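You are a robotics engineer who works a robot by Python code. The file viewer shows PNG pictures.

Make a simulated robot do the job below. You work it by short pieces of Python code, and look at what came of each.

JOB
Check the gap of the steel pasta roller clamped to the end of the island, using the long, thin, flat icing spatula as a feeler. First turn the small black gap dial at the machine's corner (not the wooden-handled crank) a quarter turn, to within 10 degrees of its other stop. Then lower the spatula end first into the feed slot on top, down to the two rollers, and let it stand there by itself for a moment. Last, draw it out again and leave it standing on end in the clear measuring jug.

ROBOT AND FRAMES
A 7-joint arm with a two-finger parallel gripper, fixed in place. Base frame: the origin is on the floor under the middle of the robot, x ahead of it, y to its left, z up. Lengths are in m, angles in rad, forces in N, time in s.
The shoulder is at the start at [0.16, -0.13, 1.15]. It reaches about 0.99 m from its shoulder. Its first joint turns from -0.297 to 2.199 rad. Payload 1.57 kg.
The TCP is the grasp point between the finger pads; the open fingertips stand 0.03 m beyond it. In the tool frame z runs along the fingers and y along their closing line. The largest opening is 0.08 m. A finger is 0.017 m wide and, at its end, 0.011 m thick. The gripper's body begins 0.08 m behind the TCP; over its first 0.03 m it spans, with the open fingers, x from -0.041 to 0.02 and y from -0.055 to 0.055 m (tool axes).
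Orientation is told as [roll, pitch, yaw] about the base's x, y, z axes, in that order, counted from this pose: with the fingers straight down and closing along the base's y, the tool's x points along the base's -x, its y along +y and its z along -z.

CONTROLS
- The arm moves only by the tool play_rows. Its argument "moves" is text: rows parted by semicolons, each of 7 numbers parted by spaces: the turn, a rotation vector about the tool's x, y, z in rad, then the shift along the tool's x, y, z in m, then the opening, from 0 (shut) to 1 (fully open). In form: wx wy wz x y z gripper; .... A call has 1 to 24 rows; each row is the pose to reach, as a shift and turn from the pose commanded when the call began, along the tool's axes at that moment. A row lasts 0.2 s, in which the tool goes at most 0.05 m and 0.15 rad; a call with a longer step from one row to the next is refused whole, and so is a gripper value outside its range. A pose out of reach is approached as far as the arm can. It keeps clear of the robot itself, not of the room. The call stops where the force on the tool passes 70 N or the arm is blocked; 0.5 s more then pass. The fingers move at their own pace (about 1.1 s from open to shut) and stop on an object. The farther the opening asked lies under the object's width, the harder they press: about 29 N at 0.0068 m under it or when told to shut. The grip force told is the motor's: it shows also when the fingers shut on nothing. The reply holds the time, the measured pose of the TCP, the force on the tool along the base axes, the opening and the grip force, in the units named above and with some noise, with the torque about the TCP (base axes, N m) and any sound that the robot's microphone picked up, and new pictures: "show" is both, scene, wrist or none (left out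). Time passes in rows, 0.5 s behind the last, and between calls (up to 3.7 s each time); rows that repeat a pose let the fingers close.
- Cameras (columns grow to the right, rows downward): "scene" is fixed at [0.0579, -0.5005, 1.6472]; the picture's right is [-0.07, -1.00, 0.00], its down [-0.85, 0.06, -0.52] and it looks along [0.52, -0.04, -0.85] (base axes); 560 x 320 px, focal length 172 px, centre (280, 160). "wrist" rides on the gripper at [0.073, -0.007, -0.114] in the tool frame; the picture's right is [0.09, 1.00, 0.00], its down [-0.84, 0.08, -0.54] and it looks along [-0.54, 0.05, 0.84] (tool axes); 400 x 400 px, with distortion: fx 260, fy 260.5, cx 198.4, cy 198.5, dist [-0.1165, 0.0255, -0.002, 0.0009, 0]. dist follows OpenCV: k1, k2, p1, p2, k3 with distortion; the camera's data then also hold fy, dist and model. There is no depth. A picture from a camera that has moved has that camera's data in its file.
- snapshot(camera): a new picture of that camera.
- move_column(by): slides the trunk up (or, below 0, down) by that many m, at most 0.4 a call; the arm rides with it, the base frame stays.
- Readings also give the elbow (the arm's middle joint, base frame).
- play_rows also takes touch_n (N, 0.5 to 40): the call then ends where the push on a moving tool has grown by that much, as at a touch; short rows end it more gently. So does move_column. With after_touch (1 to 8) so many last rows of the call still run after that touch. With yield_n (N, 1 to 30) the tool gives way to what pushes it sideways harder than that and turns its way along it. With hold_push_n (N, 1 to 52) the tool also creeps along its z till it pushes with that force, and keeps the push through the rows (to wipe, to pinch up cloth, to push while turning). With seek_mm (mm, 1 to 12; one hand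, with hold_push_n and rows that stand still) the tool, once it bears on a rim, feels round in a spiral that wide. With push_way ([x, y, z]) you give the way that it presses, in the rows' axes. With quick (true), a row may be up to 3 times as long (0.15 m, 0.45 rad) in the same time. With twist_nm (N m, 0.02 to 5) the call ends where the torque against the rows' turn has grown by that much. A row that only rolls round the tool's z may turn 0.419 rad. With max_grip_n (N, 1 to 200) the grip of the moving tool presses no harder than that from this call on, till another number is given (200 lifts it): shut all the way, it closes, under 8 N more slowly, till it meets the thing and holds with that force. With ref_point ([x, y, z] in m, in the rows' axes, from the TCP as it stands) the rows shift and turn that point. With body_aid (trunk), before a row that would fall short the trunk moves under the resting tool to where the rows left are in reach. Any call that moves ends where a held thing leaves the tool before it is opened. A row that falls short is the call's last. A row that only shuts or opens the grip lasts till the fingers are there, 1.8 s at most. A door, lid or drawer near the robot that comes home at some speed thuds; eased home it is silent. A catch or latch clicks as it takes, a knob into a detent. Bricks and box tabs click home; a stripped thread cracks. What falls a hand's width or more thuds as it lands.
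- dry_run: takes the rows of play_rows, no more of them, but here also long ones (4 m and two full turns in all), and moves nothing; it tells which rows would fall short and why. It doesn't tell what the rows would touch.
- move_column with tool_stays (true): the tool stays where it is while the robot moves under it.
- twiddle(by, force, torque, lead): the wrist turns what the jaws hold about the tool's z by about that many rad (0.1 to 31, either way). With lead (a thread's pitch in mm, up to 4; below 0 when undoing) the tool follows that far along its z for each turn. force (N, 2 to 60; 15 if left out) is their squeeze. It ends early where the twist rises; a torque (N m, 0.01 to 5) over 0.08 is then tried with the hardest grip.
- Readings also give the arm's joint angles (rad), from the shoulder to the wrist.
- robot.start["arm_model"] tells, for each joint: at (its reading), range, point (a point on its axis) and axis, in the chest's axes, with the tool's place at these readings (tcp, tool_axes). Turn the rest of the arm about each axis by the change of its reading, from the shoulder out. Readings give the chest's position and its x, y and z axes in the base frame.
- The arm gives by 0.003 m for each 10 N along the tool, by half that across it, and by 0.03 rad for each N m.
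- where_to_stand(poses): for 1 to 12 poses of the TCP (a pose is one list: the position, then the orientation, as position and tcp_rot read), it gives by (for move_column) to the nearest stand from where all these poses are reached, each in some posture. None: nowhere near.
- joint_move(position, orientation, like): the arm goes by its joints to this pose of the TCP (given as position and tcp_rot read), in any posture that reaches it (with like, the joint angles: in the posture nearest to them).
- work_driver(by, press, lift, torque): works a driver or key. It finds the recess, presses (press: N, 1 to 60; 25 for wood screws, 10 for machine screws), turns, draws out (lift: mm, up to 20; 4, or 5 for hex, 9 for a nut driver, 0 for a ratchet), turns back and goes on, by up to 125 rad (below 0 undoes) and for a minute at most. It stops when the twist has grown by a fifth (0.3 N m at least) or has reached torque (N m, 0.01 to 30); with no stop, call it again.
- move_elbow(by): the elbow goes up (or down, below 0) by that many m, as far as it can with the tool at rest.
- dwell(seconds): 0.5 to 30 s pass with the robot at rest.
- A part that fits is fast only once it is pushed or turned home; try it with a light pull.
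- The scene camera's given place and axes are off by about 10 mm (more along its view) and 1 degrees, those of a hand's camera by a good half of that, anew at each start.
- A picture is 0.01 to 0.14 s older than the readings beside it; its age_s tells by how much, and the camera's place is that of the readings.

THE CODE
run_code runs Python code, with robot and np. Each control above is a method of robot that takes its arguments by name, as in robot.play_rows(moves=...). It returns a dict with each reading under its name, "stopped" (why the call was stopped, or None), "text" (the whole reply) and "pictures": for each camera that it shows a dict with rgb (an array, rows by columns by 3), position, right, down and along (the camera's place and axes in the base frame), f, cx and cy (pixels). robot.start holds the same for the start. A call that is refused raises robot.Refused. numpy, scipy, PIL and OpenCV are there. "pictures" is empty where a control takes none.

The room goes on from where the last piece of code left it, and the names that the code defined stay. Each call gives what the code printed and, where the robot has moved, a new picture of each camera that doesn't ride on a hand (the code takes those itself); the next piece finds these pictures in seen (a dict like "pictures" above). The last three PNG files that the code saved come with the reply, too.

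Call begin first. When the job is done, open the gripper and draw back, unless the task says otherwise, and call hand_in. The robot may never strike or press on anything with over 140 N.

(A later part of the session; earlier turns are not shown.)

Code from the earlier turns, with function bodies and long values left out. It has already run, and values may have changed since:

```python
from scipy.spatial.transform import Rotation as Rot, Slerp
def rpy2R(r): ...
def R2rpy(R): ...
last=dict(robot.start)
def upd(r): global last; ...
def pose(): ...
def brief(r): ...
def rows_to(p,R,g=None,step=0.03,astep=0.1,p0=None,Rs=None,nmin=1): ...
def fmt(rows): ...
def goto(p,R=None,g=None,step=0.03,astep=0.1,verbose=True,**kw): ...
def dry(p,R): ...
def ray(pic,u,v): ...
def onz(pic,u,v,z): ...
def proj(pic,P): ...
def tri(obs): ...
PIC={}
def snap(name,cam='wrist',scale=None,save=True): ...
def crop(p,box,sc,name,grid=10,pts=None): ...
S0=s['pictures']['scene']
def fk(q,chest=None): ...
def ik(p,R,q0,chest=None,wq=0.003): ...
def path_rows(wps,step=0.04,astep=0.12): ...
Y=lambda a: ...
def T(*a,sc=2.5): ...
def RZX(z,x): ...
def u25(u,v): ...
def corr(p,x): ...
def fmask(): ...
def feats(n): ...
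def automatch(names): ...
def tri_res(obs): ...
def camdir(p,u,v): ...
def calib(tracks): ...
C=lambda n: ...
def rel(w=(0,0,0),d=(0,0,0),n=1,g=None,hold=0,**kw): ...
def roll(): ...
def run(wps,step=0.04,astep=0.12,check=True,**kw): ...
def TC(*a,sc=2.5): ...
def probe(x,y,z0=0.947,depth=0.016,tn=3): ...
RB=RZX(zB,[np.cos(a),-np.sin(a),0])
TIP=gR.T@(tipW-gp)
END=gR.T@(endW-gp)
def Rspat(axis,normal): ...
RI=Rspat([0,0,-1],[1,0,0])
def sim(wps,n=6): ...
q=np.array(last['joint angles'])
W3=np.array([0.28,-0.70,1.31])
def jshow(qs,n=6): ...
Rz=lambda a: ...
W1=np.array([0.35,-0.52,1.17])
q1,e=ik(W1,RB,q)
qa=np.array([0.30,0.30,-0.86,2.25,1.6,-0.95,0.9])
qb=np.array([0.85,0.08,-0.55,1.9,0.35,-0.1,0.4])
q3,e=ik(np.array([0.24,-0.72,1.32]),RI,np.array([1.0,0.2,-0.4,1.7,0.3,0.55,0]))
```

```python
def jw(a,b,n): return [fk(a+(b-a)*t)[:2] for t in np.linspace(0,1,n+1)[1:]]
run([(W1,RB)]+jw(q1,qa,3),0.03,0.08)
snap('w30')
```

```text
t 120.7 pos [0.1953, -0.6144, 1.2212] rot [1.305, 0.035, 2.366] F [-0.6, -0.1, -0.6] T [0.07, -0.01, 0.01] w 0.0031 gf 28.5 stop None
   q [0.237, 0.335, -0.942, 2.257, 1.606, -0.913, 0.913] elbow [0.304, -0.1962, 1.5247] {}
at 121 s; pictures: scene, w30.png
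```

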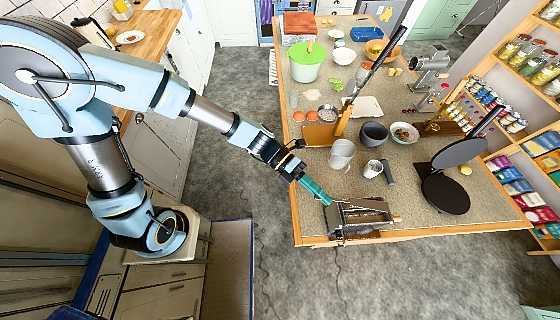

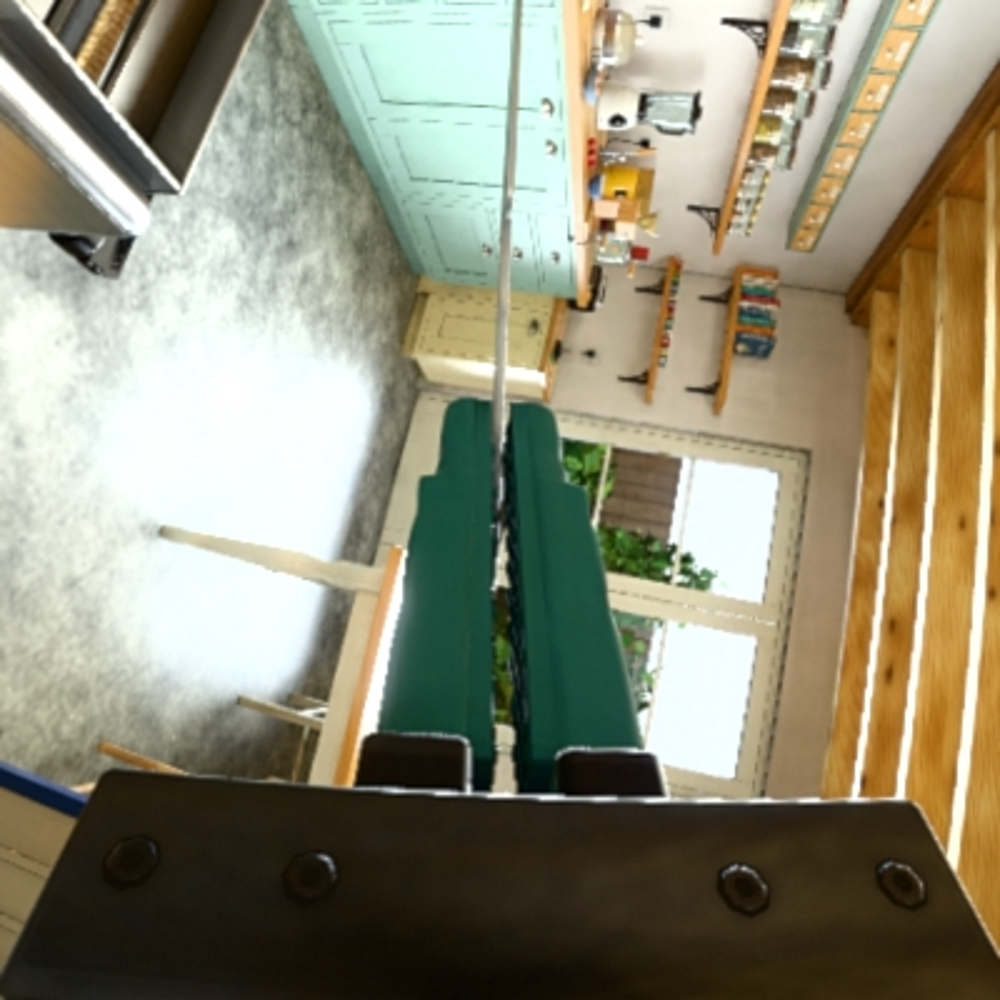

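```python
qn=np.array(last['joint angles'])
r=run(jw(qn,qb,6),0.03,0.08)
if r and not r['stopped']:
    qn=np.array(last['joint angles'])
    r=run(jw(qn,q3,5)[:-1]+[(np.array([0.24,-0.72,1.32]),RI)],0.03,0.08)
snap('w31')
```

```text
t 126.0 pos [0.2678, -0.7463, 1.3796] rot [1.122, -0.816, -2.684] F [-0.7, -1.0, -0.7] T [0.05, 0.02, -0.01] w 0.0031 gf 29.0 stop None
   q [0.698, 0.091, -0.717, 1.902, 0.15, -0.099, 0.62] elbow [0.1949, -0.1916, 1.5507] {}
t 129.4 pos [0.2412, -0.7206, 1.3207] rot [-0.006, -0.618, -1.568] F [0.6, -0.1, -0.6] T [0.0, 0.03, 0.03] w 0.0031 gf 29.3 stop None
   q [0.972, 0.197, -0.504, 1.604, 0.023, 0.749, 0.119] elbow [0.2072, -0.2353, 1.542] {}
at 129 s; pictures: scene, w31.png
```

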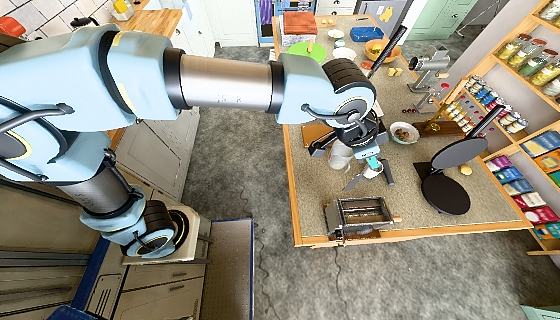

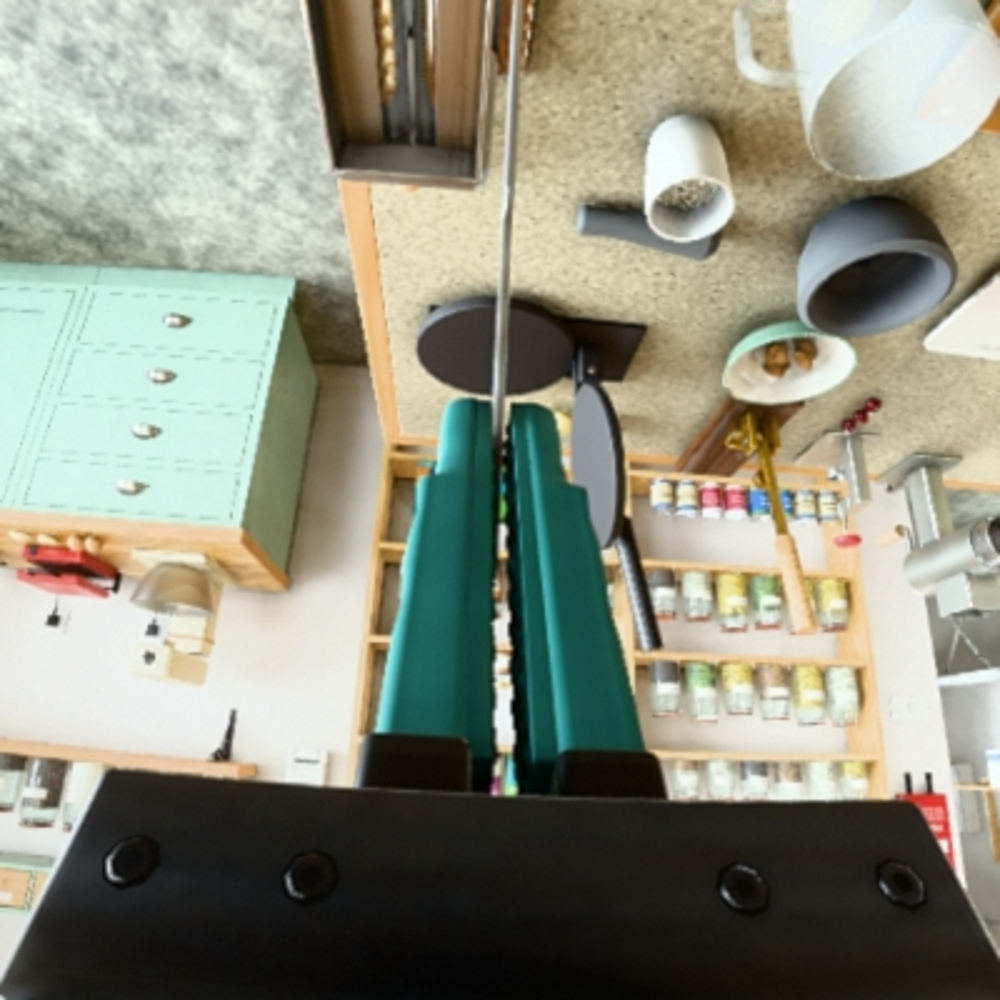

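```python
def tipw(): p,R=pose();return p+R@TIP
goto(np.array([0.1846,-0.80,1.115])-RI@TIP,RI,step=0.02)
goto(np.array([0.1846,-0.80,1.08])-RI@TIP,RI,step=0.015)
snap('w32');snap('s32','scene',save=False)
p,R=pose()
line=[p+R@(END+(TIP-END)*t) for t in np.linspace(0.25,1,8)]
gap=[[0.1846,y,1.012] for y in np.linspace(-0.73,-0.87,6)]
crop(C('w32'),(150,0,260,170),7,'a',pts=line+gap)
crop(PIC['s32'],(320,140,420,250),9,'b',pts=line+gap)
print(tipw())
```

```text
t 130.9 pos [0.1842, -0.7954, 1.3186] rot [0.008, -0.616, -1.574] F [-0.8, -0.2, -0.3] T [-0.04, 0.01, -0.01] w 0.0031 gf 29.5 stop None
   q [1.21, 0.379, -0.457, 1.367, 0.243, 0.82, -0.124] elbow [0.2073, -0.3033, 1.5118] {}
t 131.9 pos [0.1857, -0.7942, 1.2832] rot [-0.005, -0.607, -1.568] F [-0.5, -0.3, 0.1] T [0.02, 0.01, 0.04] w 0.0031 gf 29.3 stop None
   q [1.206, 0.391, -0.45, 1.443, 0.244, 0.742, -0.134] elbow [0.2081, -0.3094, 1.5123] {}
[ 0.1849 -0.7984  1.0794]
at 132 s; pictures: scene, w32.png, a.png, b.png
```

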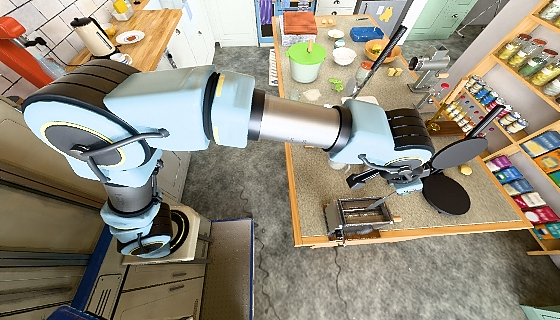

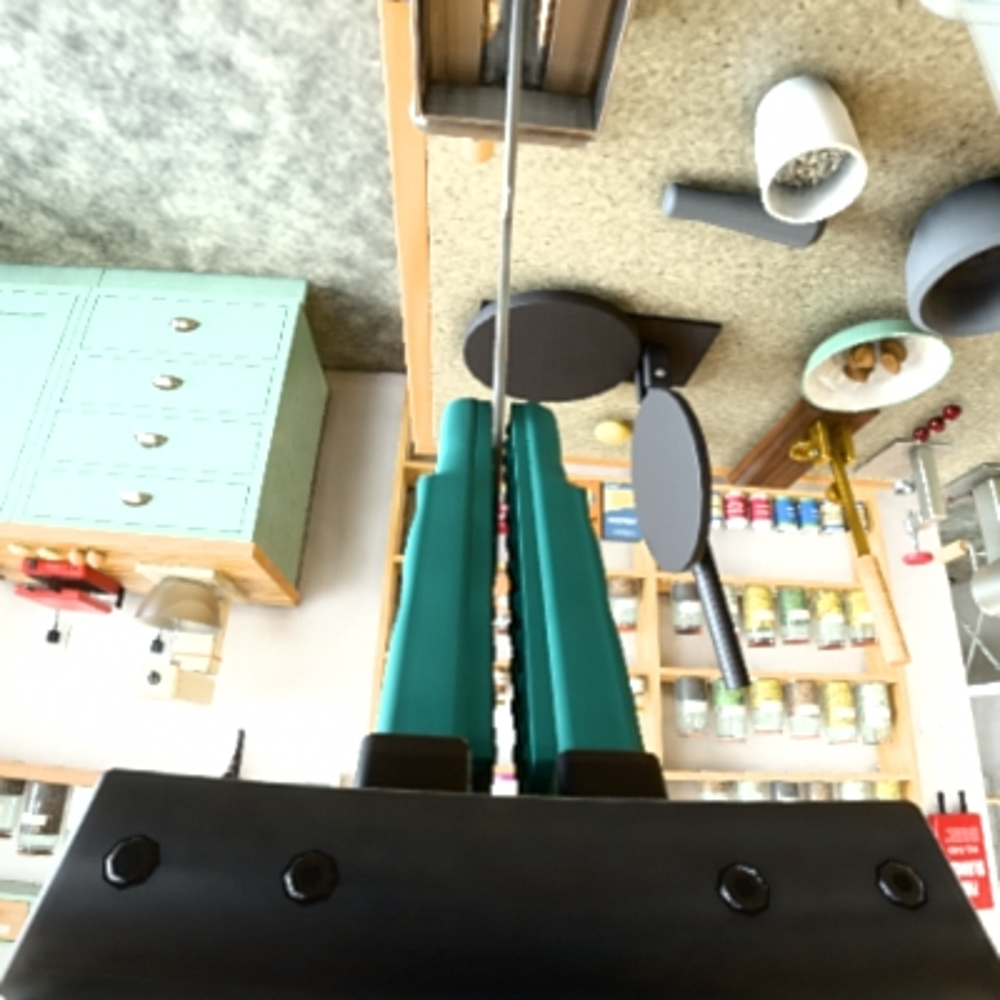

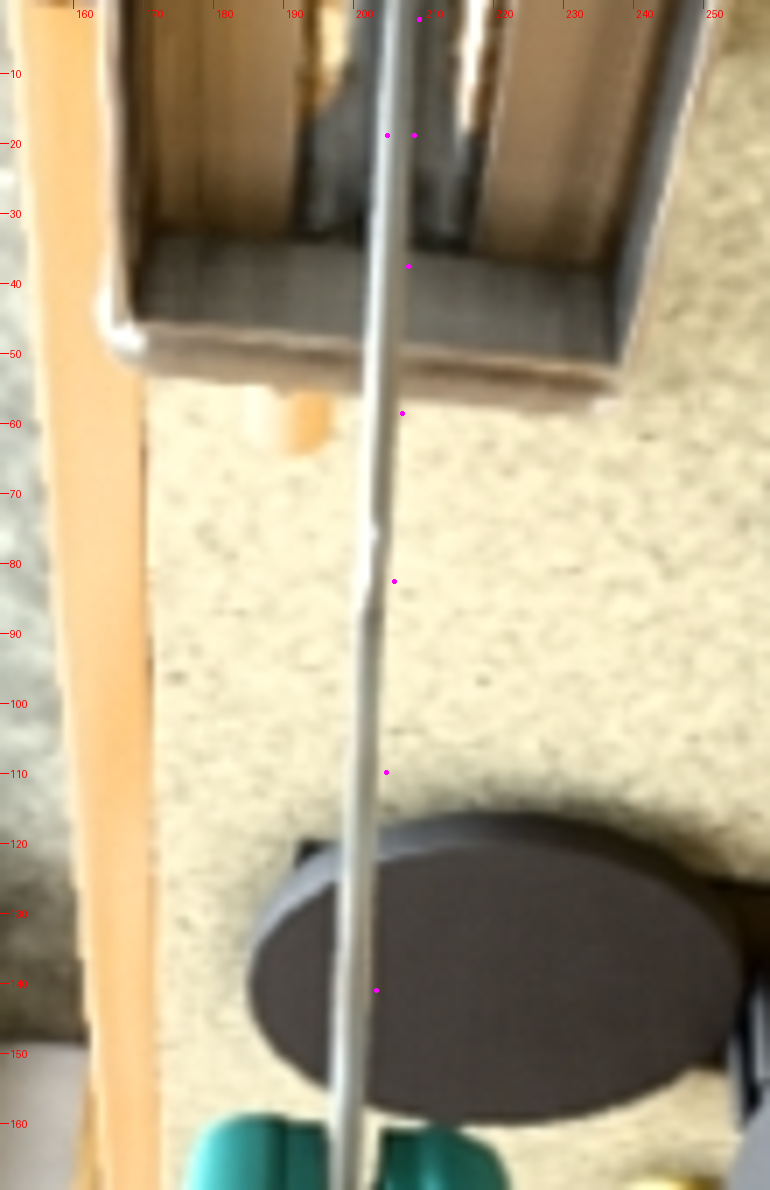

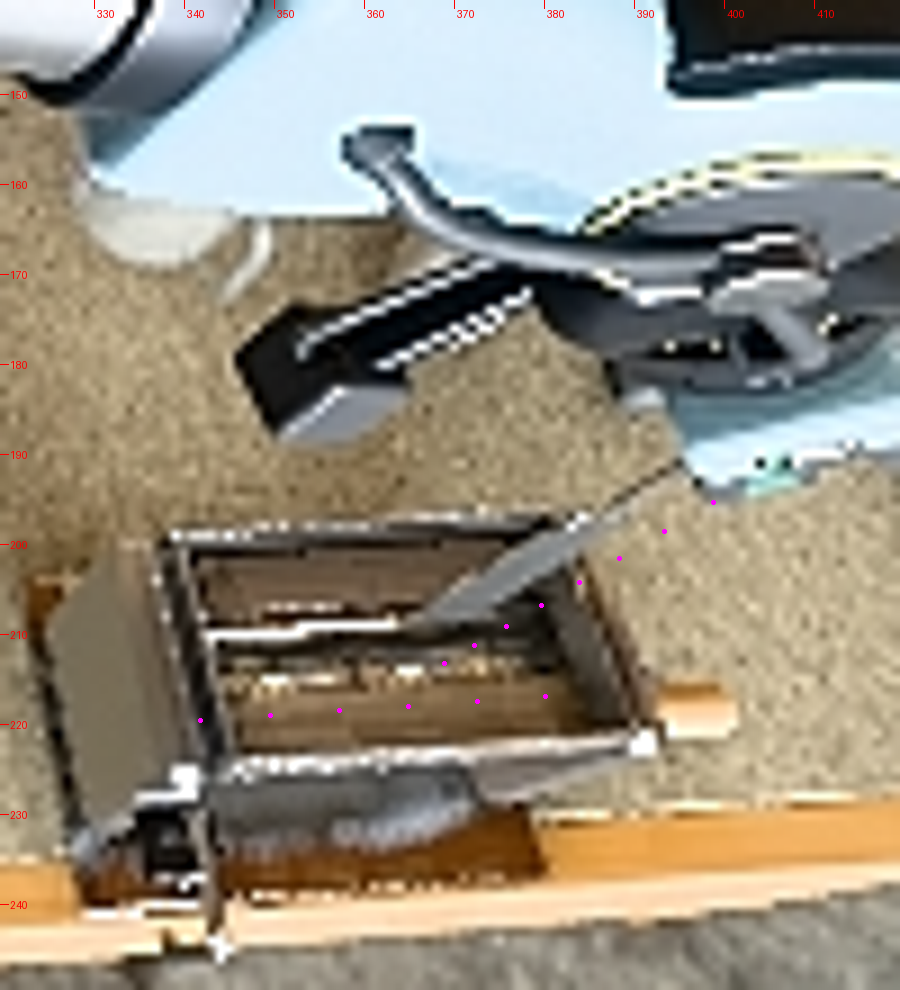

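```python
def ony(pic,u,v,y):
    o,d=ray(pic,u,v);return o+d*(y-o[1])/d[1]
for u,v in [(205.7,2),(204.8,20),(204.0,40),(203.2,60),(202.0,90),(200.8,120),(199.3,150)]:
    print(ony(C('w32'),u,v,-0.797))
print('gap',[onz(C('w32'),u,v,1.03) for u,v in[(193.5,2),(220.8,2),(191.3,31),(217.3,34)]])
print('rim',[onz(C('w32'),u,v,1.058) for u,v in[(166,47),(239,51)]])
# roller tangents
def roller(n,pts):
    out=[]
    for u,v in pts:
        o,d=ray(C(n),*u25(u,v));d2=d[[0,2]]/np.linalg.norm(d[[0,2]]);out.append((o[[0,2]],np.array([-d2[1],d2[0]])))
    return out
L=roller('w12',[(545,283)])+roller('w9',[(550,358)])+roller('w7',[(575,214)])
for r_ in(0.011,0.0125,0.015):
    xc=0.1846-0.0022-r_
    print(r_,[ (r_+n@o-n[0]*xc)/n[1] for o,n in L])
print('w5 roller span',[ (lambda o,d:o+d*(0.17-o[0])/d[0])(*ray(C('w5'),*u25(u,v))) for u,v in[(478,500),(527,500)]])
```

```text
[ 0.1817 -0.797   1.106 ]
[ 0.1819 -0.797   1.1313]
[ 0.1823 -0.797   1.1559]
[ 0.1825 -0.797   1.1777]
[ 0.1829 -0.797   1.2061]
[ 0.1832 -0.797   1.2305]
[ 0.1833 -0.797   1.2518]
gap [array([ 0.1697, -0.8405,  1.03  ]), array([ 0.1998, -0.8374,  1.03  ]), array([ 0.1691, -0.8759,  1.03  ]), array([ 0.2012, -0.8765,  1.03  ])]
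rim [array([ 0.1411, -0.8803,  1.058 ]), array([ 0.2275, -0.8761,  1.058 ])]
0.011 [np.float64(1.0087221399121857), np.float64(1.0094707908660445), np.float64(1.0101035298721381)]
0.0125 [np.float64(1.0106427097628508), np.float64(1.011644614884404), np.float64(1.0118417266791748)]
0.015 [np.float64(1.0138436595139593), np.float64(1.015267654915003), np.float64(1.0147387213575692)]
w5 roller span [array([ 0.17  , -0.8108,  0.9997]), array([ 0.17  , -0.8088,  1.0234])]
at 132 s; pictures: none, as the robot has not moved
```

```python
TIP[1]=-0.0033;END[1]=-0.0016
AX=(TIP-END)/np.linalg.norm(TIP-END)
RI=Rspat([0,0,-1],[1,0,0])
def tipto(P,R=None,**kw):
    R=RI if R is None else R
    r=goto(np.array(P)-R@TIP,R,**kw);print('   tip',tipw());return r
tipto([0.1848,-0.80,1.06],step=0.01)
tipto([0.1848,-0.80,1.028],step=0.004,touch_n=3)
snap('w33');crop(C('w33'),(150,0,260,120),8,'a')
print([ony(C('w33'),u,v,-0.797) for u,v in[(205.7,2),(204.0,40)]])
```

```text
t 132.7 pos [0.1852, -0.7936, 1.2627] rot [0.007, -0.616, -1.572] F [0.4, -0.3, -1.6] T [0.0, -0.01, 0.02] w 0.0031 gf 29.2 stop None
   q [1.211, 0.393, -0.436, 1.501, 0.264, 0.674, -0.148] elbow [0.2116, -0.3108, 1.5089] {}
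   tip [ 0.1831 -0.7996  1.0589]
t 134.7 pos [0.1854, -0.7941, 1.2328] rot [0.014, -0.616, -1.579] F [-0.1, 0.1, -0.6] T [0.01, 0.02, -0.01] w 0.0031 gf 29.1 stop None
   q [1.227, 0.41, -0.414, 1.555, 0.293, 0.602, -0.173] elbow [0.2119, -0.3195, 1.5054] {}
   tip [ 0.1844 -0.8001  1.029 ]
[array([ 0.1853, -0.797 ,  1.061 ]), array([ 0.1851, -0.797 ,  1.1094])]
at 135 s; pictures: scene, w33.png, a.png
```

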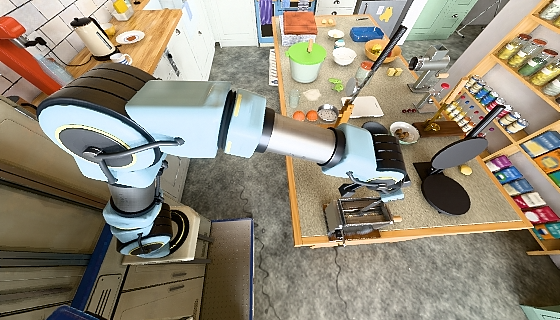

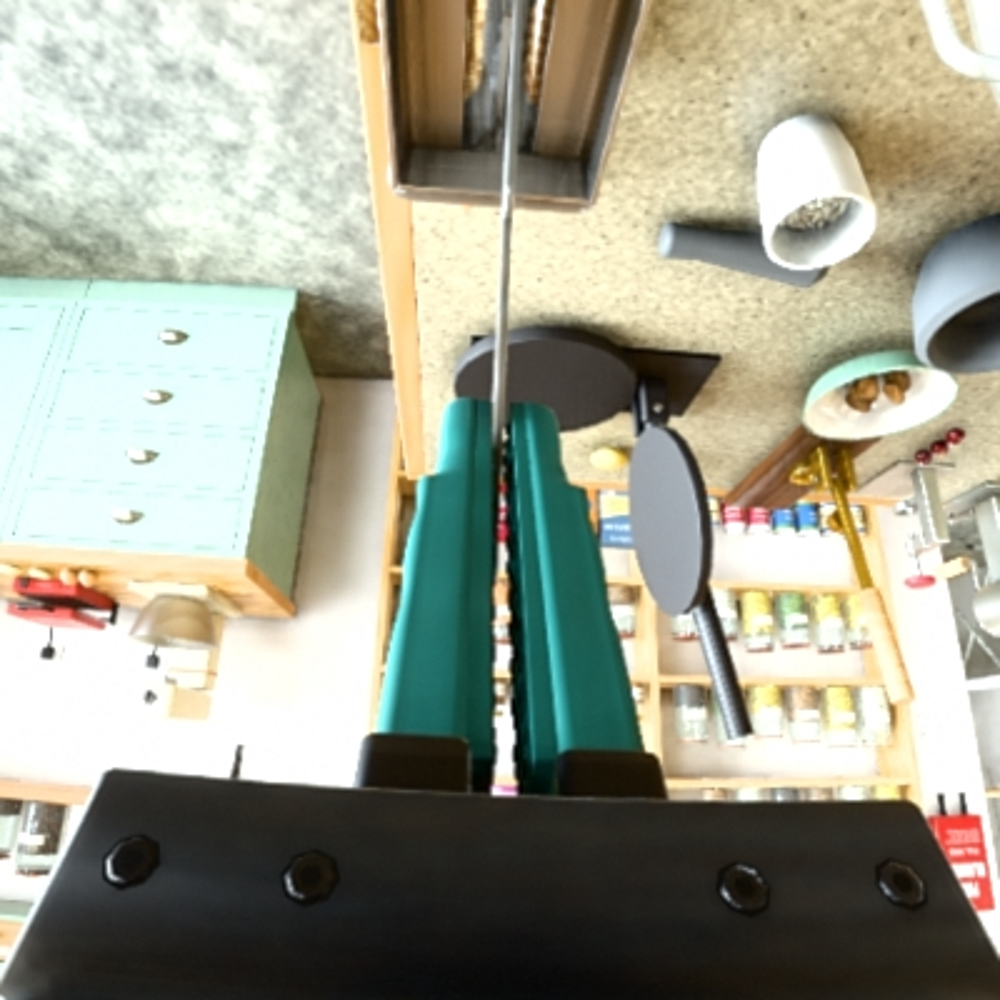

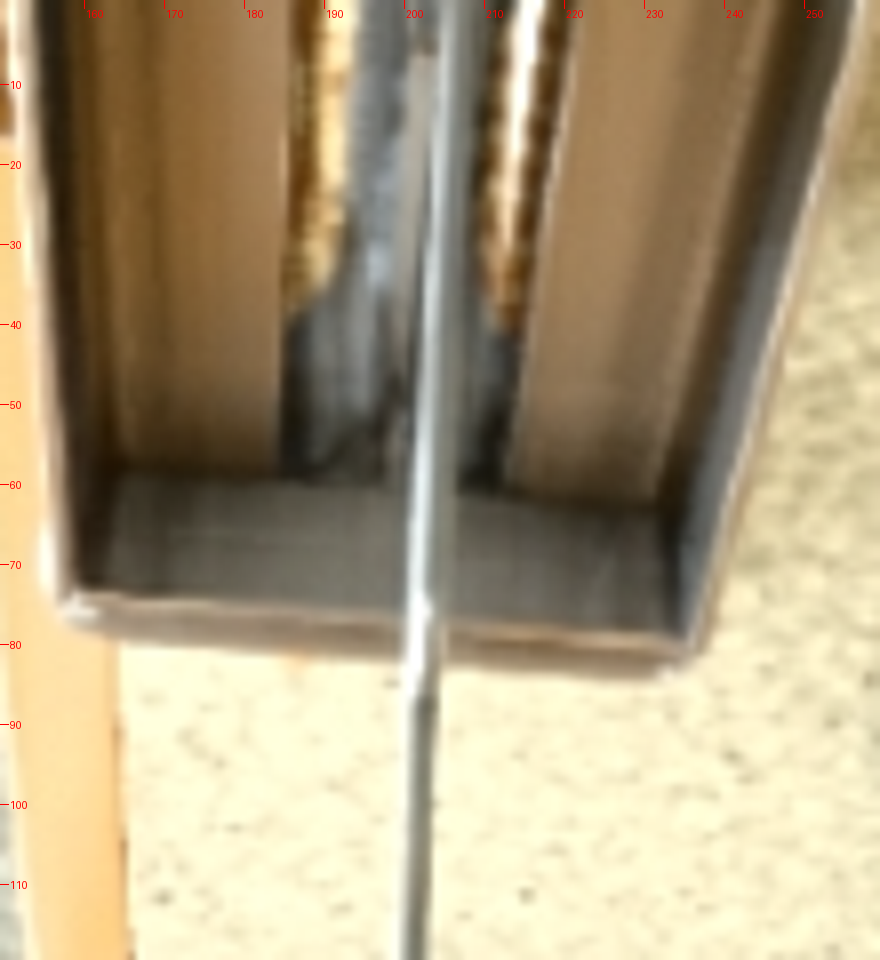

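```python
print(onz(C('w33'),202.2,10,1.012),onz(C('w33'),200,40,1.012))
def down(dz,step=0.002,dx=0,**kw):
    R=pose()[1];r=rel(d=R.T@np.array([dx,0,-dz]),n=max(1,int(round(abs(dz)/step))),**kw)
    print('tip',tipw(),'F',r['ft_force'],'T',r['torque'],r['stopped'],[l for l in r['text'].split('\n') if 'sound' in l or 'hear' in l]);return r
print(upd(robot.dwell(seconds=1))['mean force'])
r=down(0.03,0.0015,touch_n=3)
r=upd(robot.dwell(seconds=1));print(r['mean force'],r['torque'])
snap('w34')
```

```text
[ 0.1843 -0.8333  1.012 ] [ 0.1848 -0.868   1.012 ]
[-0.25, -0.15, -0.47]
tip [ 0.1823 -0.8004  1.0211] F [-0.7, 0.1, 0.0] T [0.02, 0.24, -0.03] stopped in row 9: the force on the tool changed by as much as was asked; the commanded pose now lies on the row's line, as far along as the tool got []
[-1.42, 0.22, -0.25] [0.02, 0.26, -0.02]
at 139 s; pictures: scene, w34.png
```

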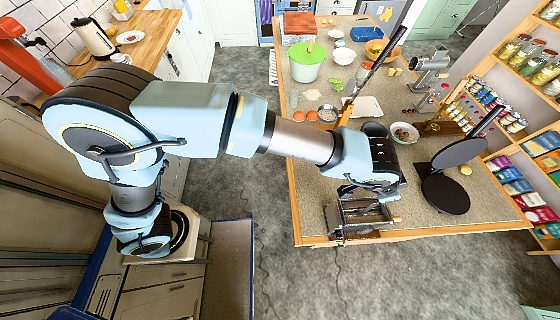

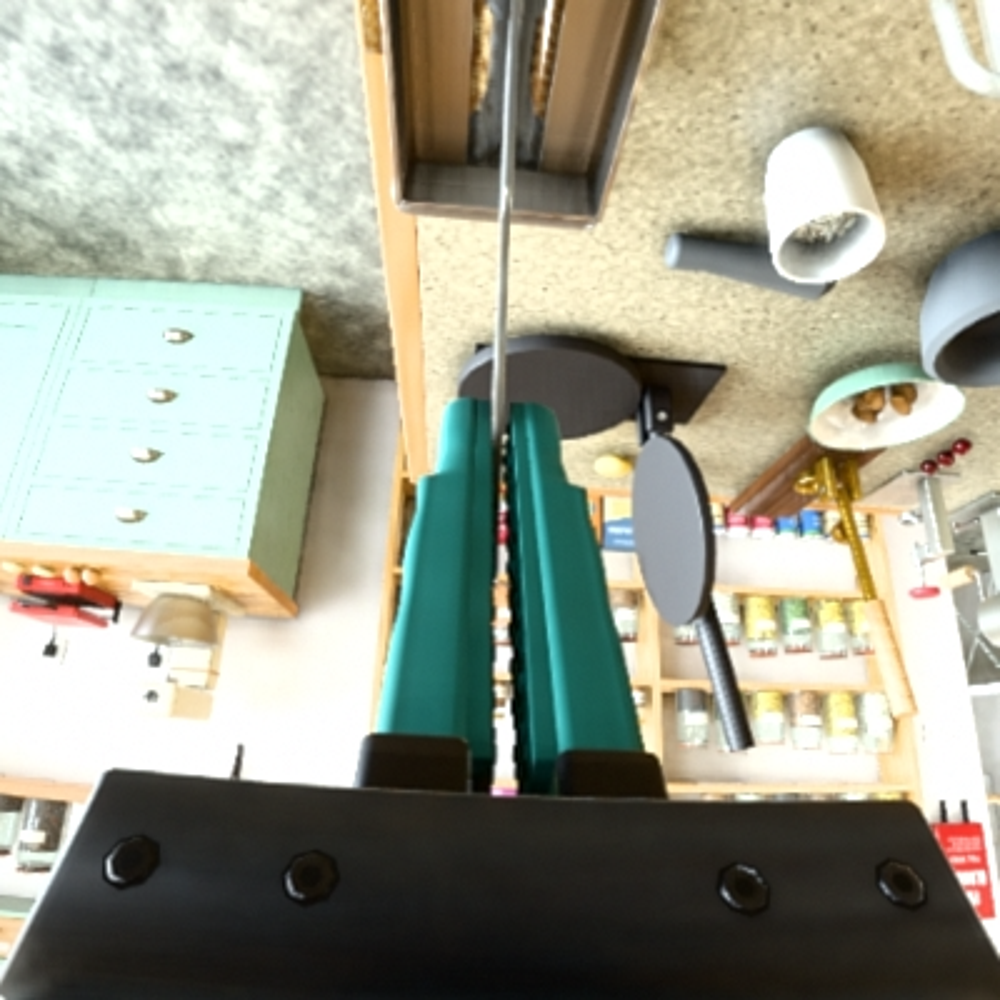

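```python
def feel(x,z0=1.03,depth=0.026,tn=2.5,y=-0.80):
    tipto([x,y,z0],verbose=False,step=0.006)
    if abs(tipw()[0]-x)>0.0007: tipto([x,y,z0],verbose=False,step=0.006)
    r=down(depth,0.0011,touch_n=tn)
    r2=upd(robot.dwell(seconds=0.6));print('   mean',r2['mean force'],r2['torque'],tipw())
    return r
down(-0.008,0.004)
r=feel(0.1815)
snap('w35',save=False);crop(C('w35'),(150,0,260,120),8,'a')
```

```text
tip [ 0.1856 -0.8007  1.0271] F [0.3, 0.2, -0.4] T [0.0, 0.02, 0.01] None []
   tip [ 0.1802 -0.8016  1.0309]
   tip [ 0.1827 -0.7975  1.0288]
tip [ 0.1808 -0.7975  1.0191] F [-0.1, -0.3, -0.4] T [-0.07, 0.11, -0.01] stopped in row 12: the force on the tool changed by as much as was asked; the commanded pose now lies on the row's line, as far along as the tool got []
   mean [-0.46, -0.4, -0.61] [-0.06, 0.17, -0.01] [ 0.1809 -0.7974  1.0191]
at 145 s; pictures: scene, a.png
```

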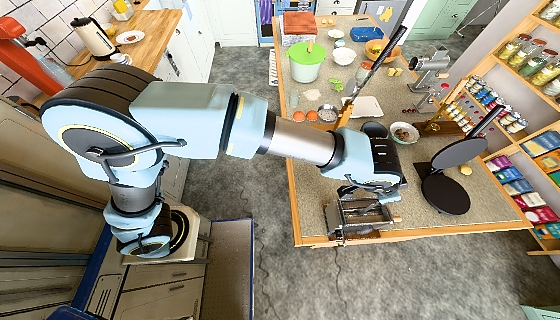

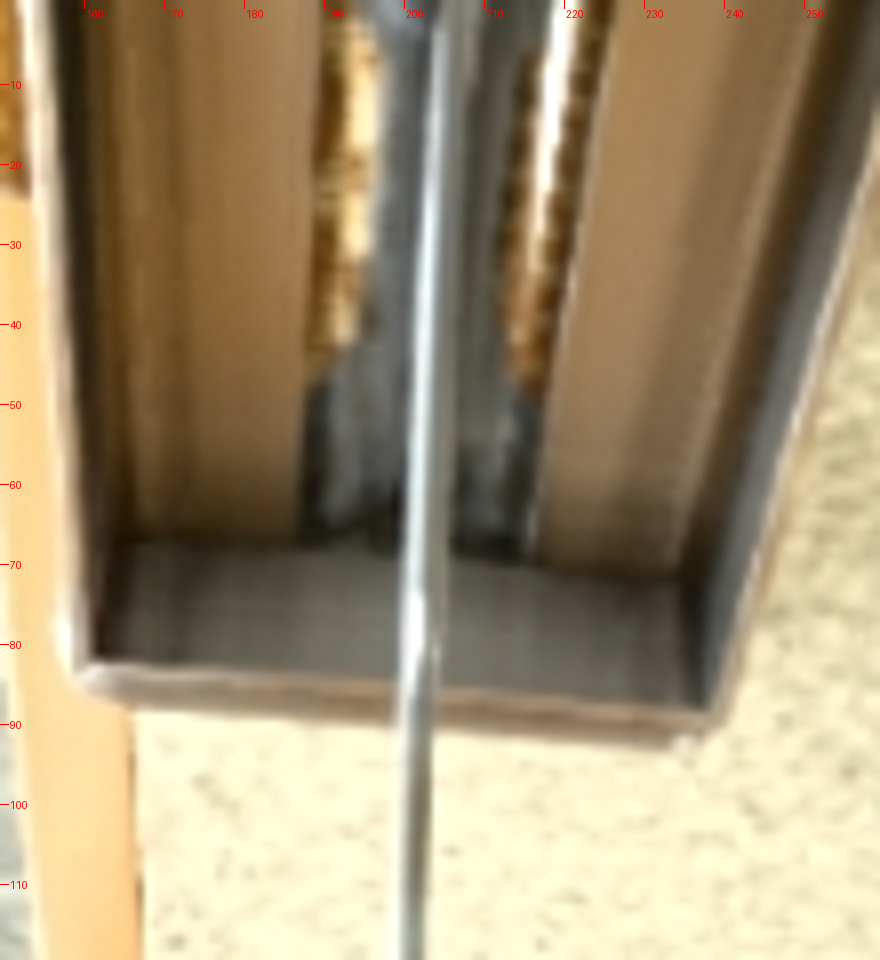

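```python
def state():
    Ts=[];Fs=[]
    for i in range(2):
        r=upd(robot.dwell(seconds=0.5));Ts.append(r['torque']);Fs.append(r['mean force'])
    return np.mean(Fs,0),np.mean(Ts,0)
F,Tq=state()
for i in range(8):
    dx=float(np.clip(-Tq[1]*0.007,-0.002,0.002))
    R=pose()[1];r=rel(d=R.T@np.array([dx,0,-0.001]),n=2)
    F,Tq=state();print(i,'dx',round(dx,4),'tip',tipw(),'tcp',last['position'],'F',F,'T',Tq,last['grip_width'])
    if F[2]>2.5 or abs(Tq[1])>0.4: break
snap('w36',save=False);crop(C('w36'),(150,0,260,120),8,'a')
snap('s36','scene',save=False);crop(PIC['s36'],(320,160,420,250),10,'b')
```

```text
0 dx -0.001 tip [ 0.1812 -0.7977  1.0195] tcp [0.1827, -0.7923, 1.2233] F [-0.47 -0.63  1.99] T [-0.115  0.09  -0.015] 0.003
1 dx -0.0006 tip [ 0.181  -0.7971  1.0195] tcp [0.1828, -0.7927, 1.2233] F [-0.415  0.18   4.28 ] T [ 0.015  0.065 -0.005] 0.003
at 149 s; pictures: scene, a.png, b.png
```

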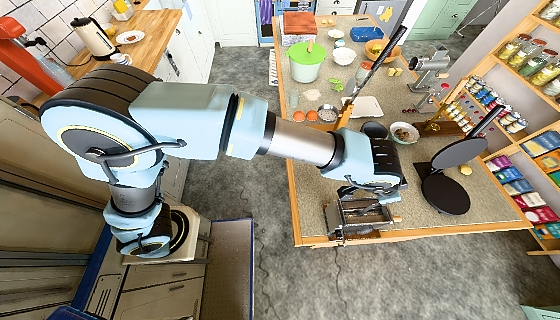

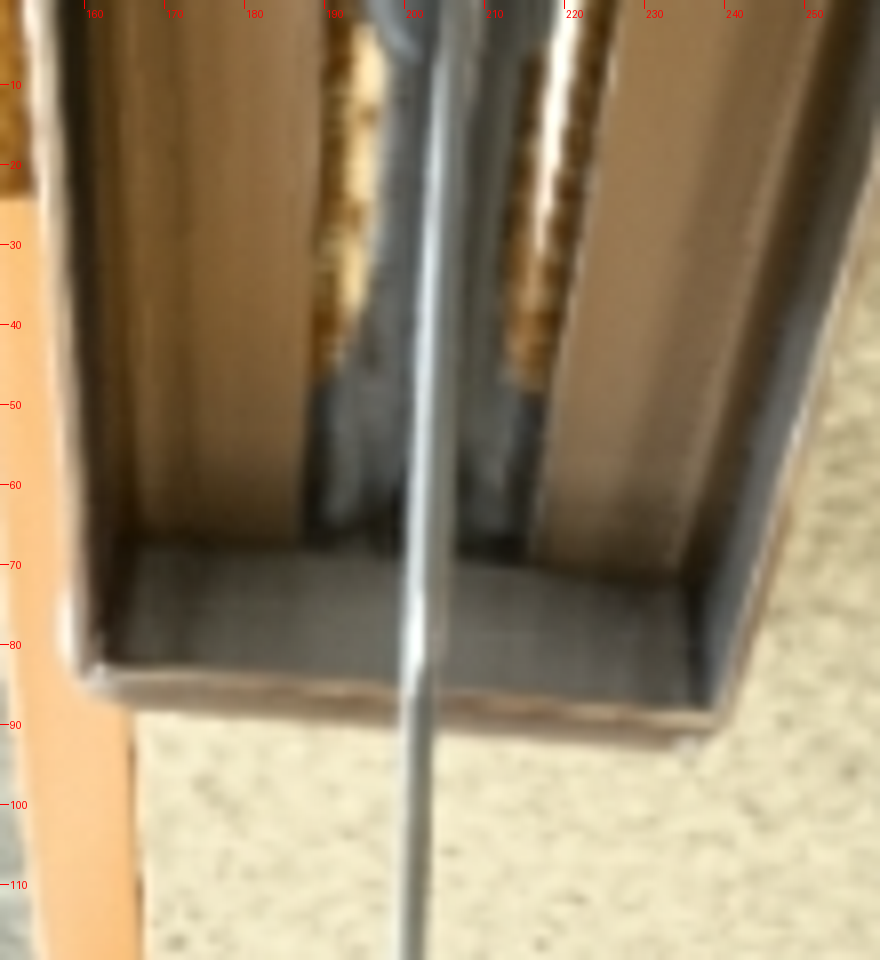

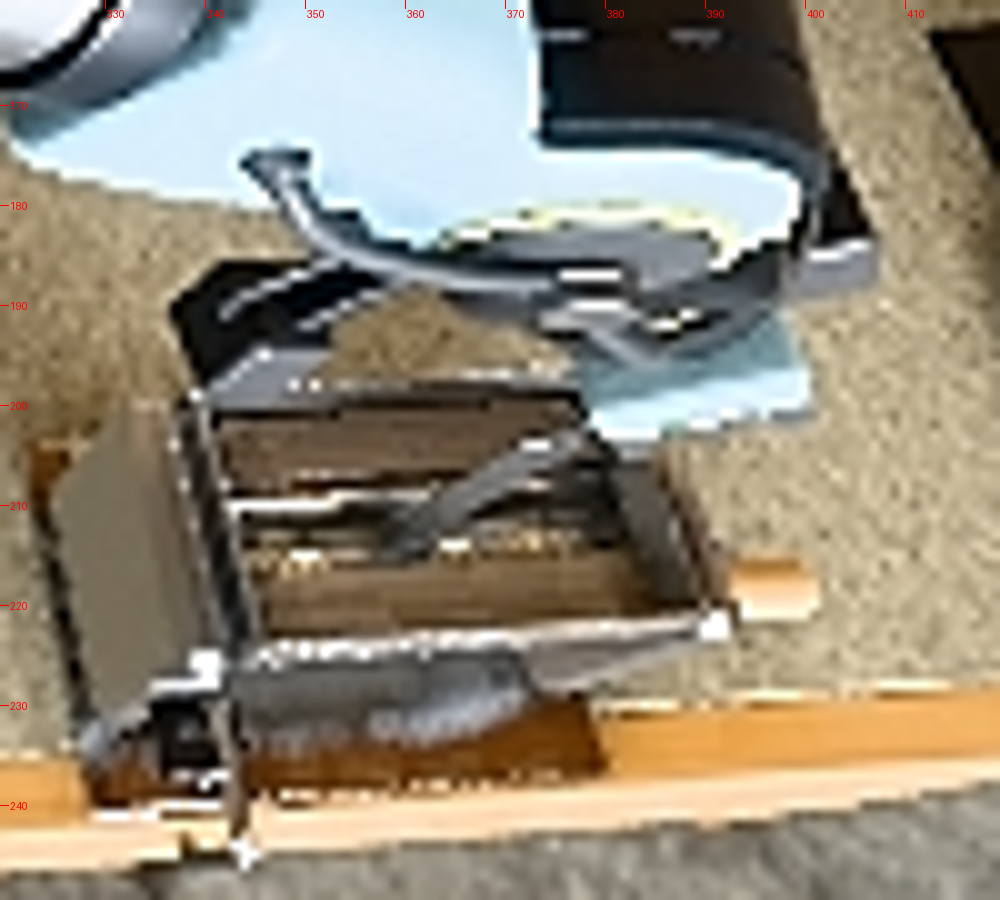

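```python
down(-0.012,0.004)
res=[]
for x in (0.172,0.176,0.179,0.188,0.192,0.196):
    tipto([x,-0.80,1.042],verbose=False,step=0.006)
    x0=tipw()[0]
    r=down(0.026,0.0011,touch_n=2.5)
    F,Tq=state();res.append((x0,*tipw(),*F,*Tq));print('  ==',np.round(res[-1],4))
    down(-(1.042-tipw()[2]),0.005)
```

```text
tip [ 0.1803 -0.7963  1.0293] F [0.0, 0.5, -0.1] T [0.02, -0.04, 0.02] None []
   tip [ 0.174  -0.8013  1.0424]
tip [ 0.1725 -0.8014  1.0269] F [0.2, 0.1, 0.2] T [-0.03, 0.02, 0.01] stopped in row 17: the force on the tool changed by as much as was asked; the commanded pose now lies on the row's line, as far along as the tool got []
  == [ 0.174   0.1726 -0.8014  1.0269  0.      0.04   -0.395   0.005   0.
  0.015 ]
tip [ 0.1731 -0.8012  1.0413] F [-0.1, -0.4, 0.0] T [-0.01, -0.02, 0.02] None []
   tip [ 0.1755 -0.8006  1.0413]
tip [ 0.1772 -0.7991  1.0255] F [-0.2, -0.1, 0.7] T [0.0, -0.03, 0.05] stopped in row 19: the force on the tool changed by as much as was asked; the commanded pose now lies on the row's line, as far along as the tool got []
  == [ 0.1755  0.1772 -0.7992  1.0257  0.165  -0.03   -0.345   0.     -0.025
  0.    ]
tip [ 0.1766 -0.7999  1.0416] F [-0.9, -0.5, -0.3] T [0.01, -0.01, 0.01] None []
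   tip [ 0.1778 -0.7998  1.0411]
tip [ 0.1784 -0.7996  1.0228] F [-1.0, 0.2, -0.3] T [0.02, 0.02, 0.01] stopped in row 19: the force on the tool changed by as much as was asked; the commanded pose now lies on the row's line, as far along as the tool got []
  == [ 0.1778  0.1784 -0.7996  1.023   0.12   -0.075  -0.31   -0.055   0.
  0.005 ]
tip [ 0.1776 -0.8     1.0412] F [-0.8, 0.8, -0.9] T [0.0, 0.0, -0.04] None []
   tip [ 0.1872 -0.8004  1.0431]
tip [ 0.1837 -0.8006  1.0209] F [-1.4, -0.4, -0.7] T [0.03, 0.39, -0.04] stopped in row 22: the force on the tool changed by as much as was asked; the commanded pose now lies on the row's line, as far along as the tool got []
  == [ 0.1872  0.1847 -0.8011  1.0209 -2.725   0.135  -0.61    0.1     0.55
 -0.05  ]
tip [ 0.188  -0.8008  1.0444] F [-0.9, 0.0, -0.9] T [-0.01, -0.03, -0.02] None []
   tip [ 0.1905 -0.8009  1.0405]
tip [ 0.1851 -0.8004  1.0248] F [-1.5, 0.0, -1.7] T [-0.02, 0.44, -0.02] stopped in row 17: the force on the tool changed by as much as was asked; the commanded pose now lies on the row's line, as far along as the tool got []
  == [ 0.1905  0.1863 -0.8013  1.0248 -2.905  -0.18   -0.53   -0.025   0.615
 -0.03  ]
tip [ 0.194  -0.7994  1.0405] F [-0.9, 0.9, 0.0] T [0.0, -0.01, -0.01] None []
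   tip [ 0.1933 -0.7984  1.0421]
tip [ 0.1923 -0.8004  1.0331] F [-0.1, 0.1, -0.7] T [-0.01, -0.02, -0.03] stopped in row 12: the force on the tool changed by as much as was asked; the commanded pose now lies on the row's line, as far along as the tool got []
  == [ 0.1933  0.1926 -0.7999  1.0332  0.165  -0.08   -0.585  -0.025  -0.03
  0.005 ]
tip [ 0.1926 -0.8     1.041 ] F [-0.4, 0.4, 0.1] T [0.01, 0.03, -0.06] None []
at 190 s; pictures: scene
```

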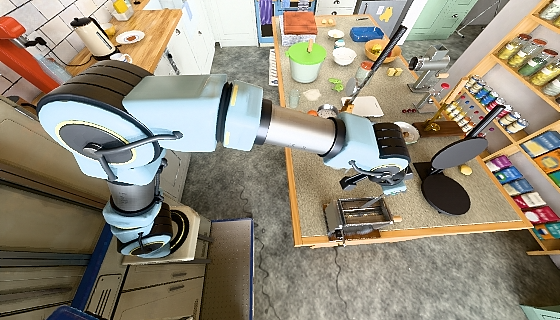

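```python
TIP[1]=0;END[1]=0;AX=(TIP-END)/np.linalg.norm(TIP-END)
RI=Rspat([0,0,-1],[1,0,0])
def tilt():
    p,R=pose();a=-(R@AX);n=R[:,1];return np.round(np.degrees([np.arctan2(a[0],a[2]),np.arctan2(a[1],a[2]),np.arctan2(n[1],n[0])]),2)
tipto([0.1846,-0.80,1.036],step=0.005);print(tilt())
r=down(0.024,0.001,touch_n=3);print(tilt())
F,Tq=state();print(F,Tq)
for i in range(6):
    dx=float(np.clip(-Tq[1]*0.007,-0.002,0.002));dz=0.001 if F[2]<3 else 0
    R=pose()[1];r=rel(d=R.T@np.array([dx,0,-dz]),n=2)
    F,Tq=state();print(i,'dx',round(dx,4),'tip',tipw(),'tcp',last['position'],'F',F,'T',Tq,tilt())
    if F[2]>3 and abs(Tq[1])<0.04: break
```

```text
t 191.1 pos [0.1849, -0.7955, 1.2413] rot [0.006, -0.61, -1.576] F [0.5, 0.2, 0.2] T [0.0, 0.01, 0.04] w 0.003 gf 29.0 stop None
   q [1.225, 0.407, -0.414, 1.536, 0.267, 0.628, -0.154] elbow [0.2142, -0.3161, 1.5079] {}
   tip [ 0.1859 -0.8003  1.0375]
[-0.28 -0.28 -0.1 ]
tip [ 0.184  -0.7998  1.0199] F [-0.4, -0.5, -0.2] T [0.03, 0.12, 0.01] stopped in row 20: the force on the tool changed by as much as was asked; the commanded pose now lies on the row's line, as far along as the tool got []
[ 0.09 -0.4  -0.02]
[-0.385  0.32  -0.6  ] [0.03  0.105 0.01 ]
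0 dx -0.0007 tip [ 0.184  -0.8003  1.0205] tcp [0.1835, -0.7951, 1.2243] F [-0.24  -0.28   2.465] T [-0.035  0.02  -0.02 ] [-0.14 -0.17 -0.03]
1 dx -0.0001 tip [ 0.1843 -0.8005  1.0205] tcp [0.1836, -0.7945, 1.2242] F [-0.145 -0.45   4.355] T [-0.09   0.085 -0.025] [-0.19  0.06  0.06]
2 dx -0.0006 tip [ 0.1838 -0.8     1.0204] tcp [0.1836, -0.7948, 1.2242] F [-0.495  0.1    4.535] T [-0.015  0.03   0.   ] [-0.05 -0.17  0.02]
at 201 s; pictures: scene
```

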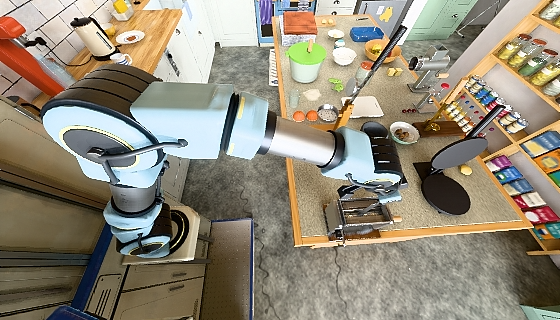

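```python
def twist(deg):
    r=rel(w=-AX*np.radians(deg),n=2,ref_point=list(TIP))
    F,Tq=state();print('tip',tipw(),'F',F,'T',Tq,tilt())
for d in (1.5,1.5,-3,-1.5,-1.5,3): twist(d)
snap('w37',save=False);crop(C('w37'),(150,0,260,200),5,'a')
```

```text
tip [ 0.1841 -0.8006  1.021 ] F [-0.27   0.46   5.635] T [0.075 0.12  0.005] [-0.24  0.11  1.3 ]
tip [ 0.1841 -0.7996  1.0212] F [-0.28   0.11   5.905] T [0.045 0.13  0.01 ] [-0.23 -0.01  3.02]
tip [ 0.1844 -0.8004  1.0213] F [-0.5   -0.055  3.945] T [0.02  0.095 0.   ] [-0.09 -0.05  0.11]
tip [ 0.1848 -0.8007  1.0206] F [-0.135 -0.245  3.925] T [-0.12   0.115  0.01 ] [ 0.05  0.12 -1.25]
tip [ 0.1846 -0.8002  1.0205] F [-0.52   0.425  4.43 ] T [-0.035  0.095  0.   ] [-0.33 -0.04 -2.87]
tip [ 0.1834 -0.8     1.02  ] F [-0.19 -0.42  3.66] T [-0.01  0.04  0.01] [-0.05  0.   -0.04]
at 212 s; pictures: scene, a.png
```

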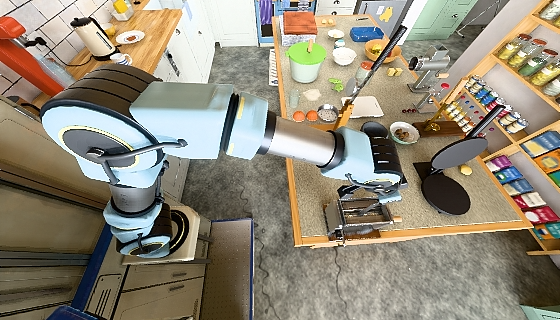

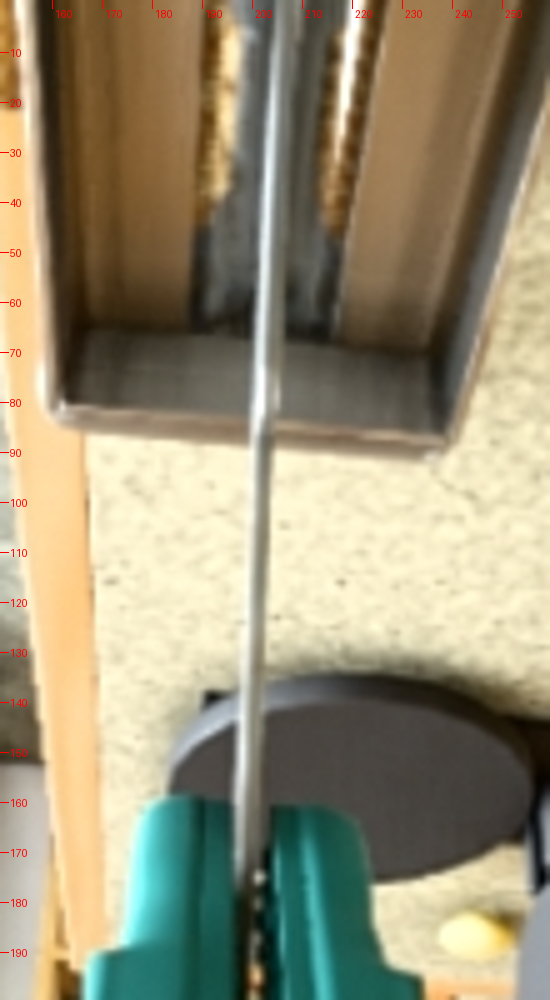

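```python
twist(-0.7)
R=pose()[1];rel(d=R.T@np.array([-0.0003,0,0.0008]),n=2);F,Tq=state();print(tipw(),F,Tq,tilt())
r=rel(g=0.2,hold=2);print(r['text'])
snap('w38',save=False);crop(C('w38'),(150,0,260,240),4,'a')
F,Tq=state();print(F,Tq)
snap('w39',save=False);crop(C('w39'),(150,0,260,240),4,'b')
```

```text
tip [ 0.184  -0.7997  1.0188] F [-0.495  0.335  3.925] T [0.03  0.09  0.015] [-0.   -0.05 -0.53]
[ 0.1837 -0.8002  1.0189] [0.105 0.14  2.625] [ 0.015  0.02  -0.02 ] [-0.05  0.06 -0.49]
time: 216.1
position: [0.1831, -0.7937, 1.2222]
tcp_rot: [0.001, -0.613, -1.581]
ft_force: [-0.3, -0.7, 0.1]
mean force: [0.09, -0.09, 1.07]
torque: [-0.01, -0.01, -0.02]
grip_width: 0.0163
grip_force: 0.0
joint angles: [1.227, 0.417, -0.408, 1.574, 0.272, 0.578, -0.154]
elbow: [0.211, -0.3195, 1.5064]
joints allow a turn about the tool's z of: [3.665, -3.665]
trunk travel left (down, up): [-0.727, 0.063]
chest position: [0.1602, -0.0004, 1.1511]
chest axes: [[1.0, 0.0, -0.0002], [0.0, 1.0, 0.0004], [0.0002, -0.0004, 1.0]]
[ 0.005 -0.04   0.16 ] [ 0.03  -0.025 -0.01 ]
at 217 s; pictures: scene, a.png, b.png
```

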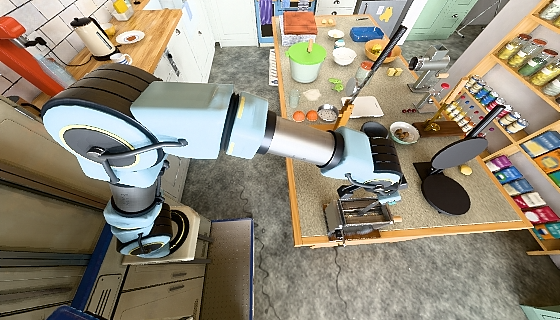

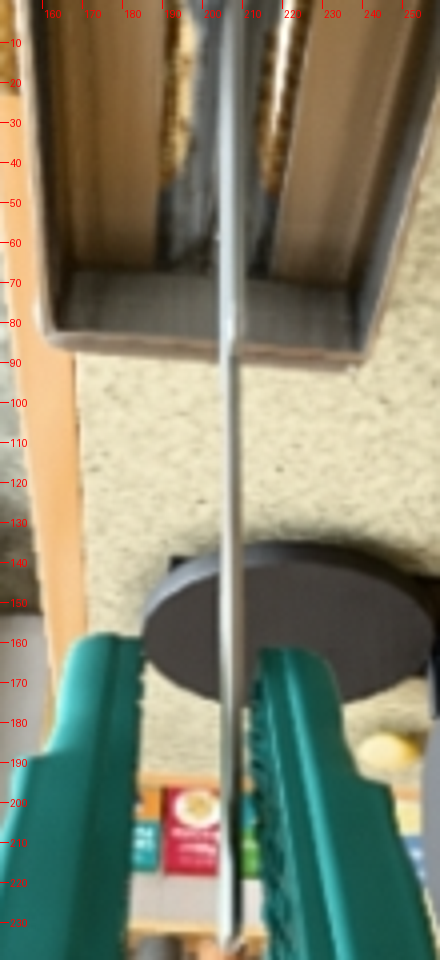

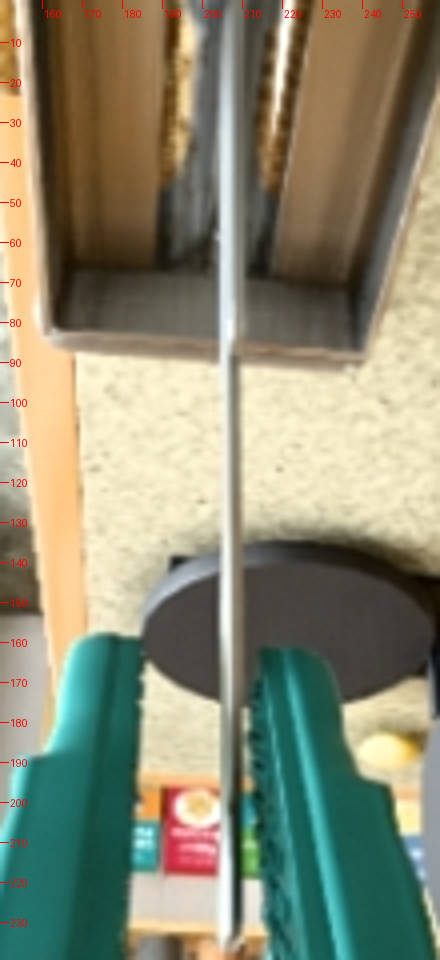

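```python
r=rel(g=0.3,hold=2);brief(r)
F,Tq=state();print(F,Tq)
snap('w40',save=False);crop(C('w40'),(150,0,260,260),4,'a')
```

```text
t 218.3 pos [0.1834, -0.7942, 1.2225] rot [0.001, -0.613, -1.581] F [0.2, -0.4, 0.3] T [-0.01, -0.04, 0.01] w 0.0243 gf 0.0 stop None
   q [1.227, 0.417, -0.408, 1.571, 0.271, 0.579, -0.152] elbow [0.2113, -0.322, 1.5061] {}
[-0.135 -0.17  -0.035] [0.015 0.005 0.   ]
at 219 s; pictures: scene, a.png
```

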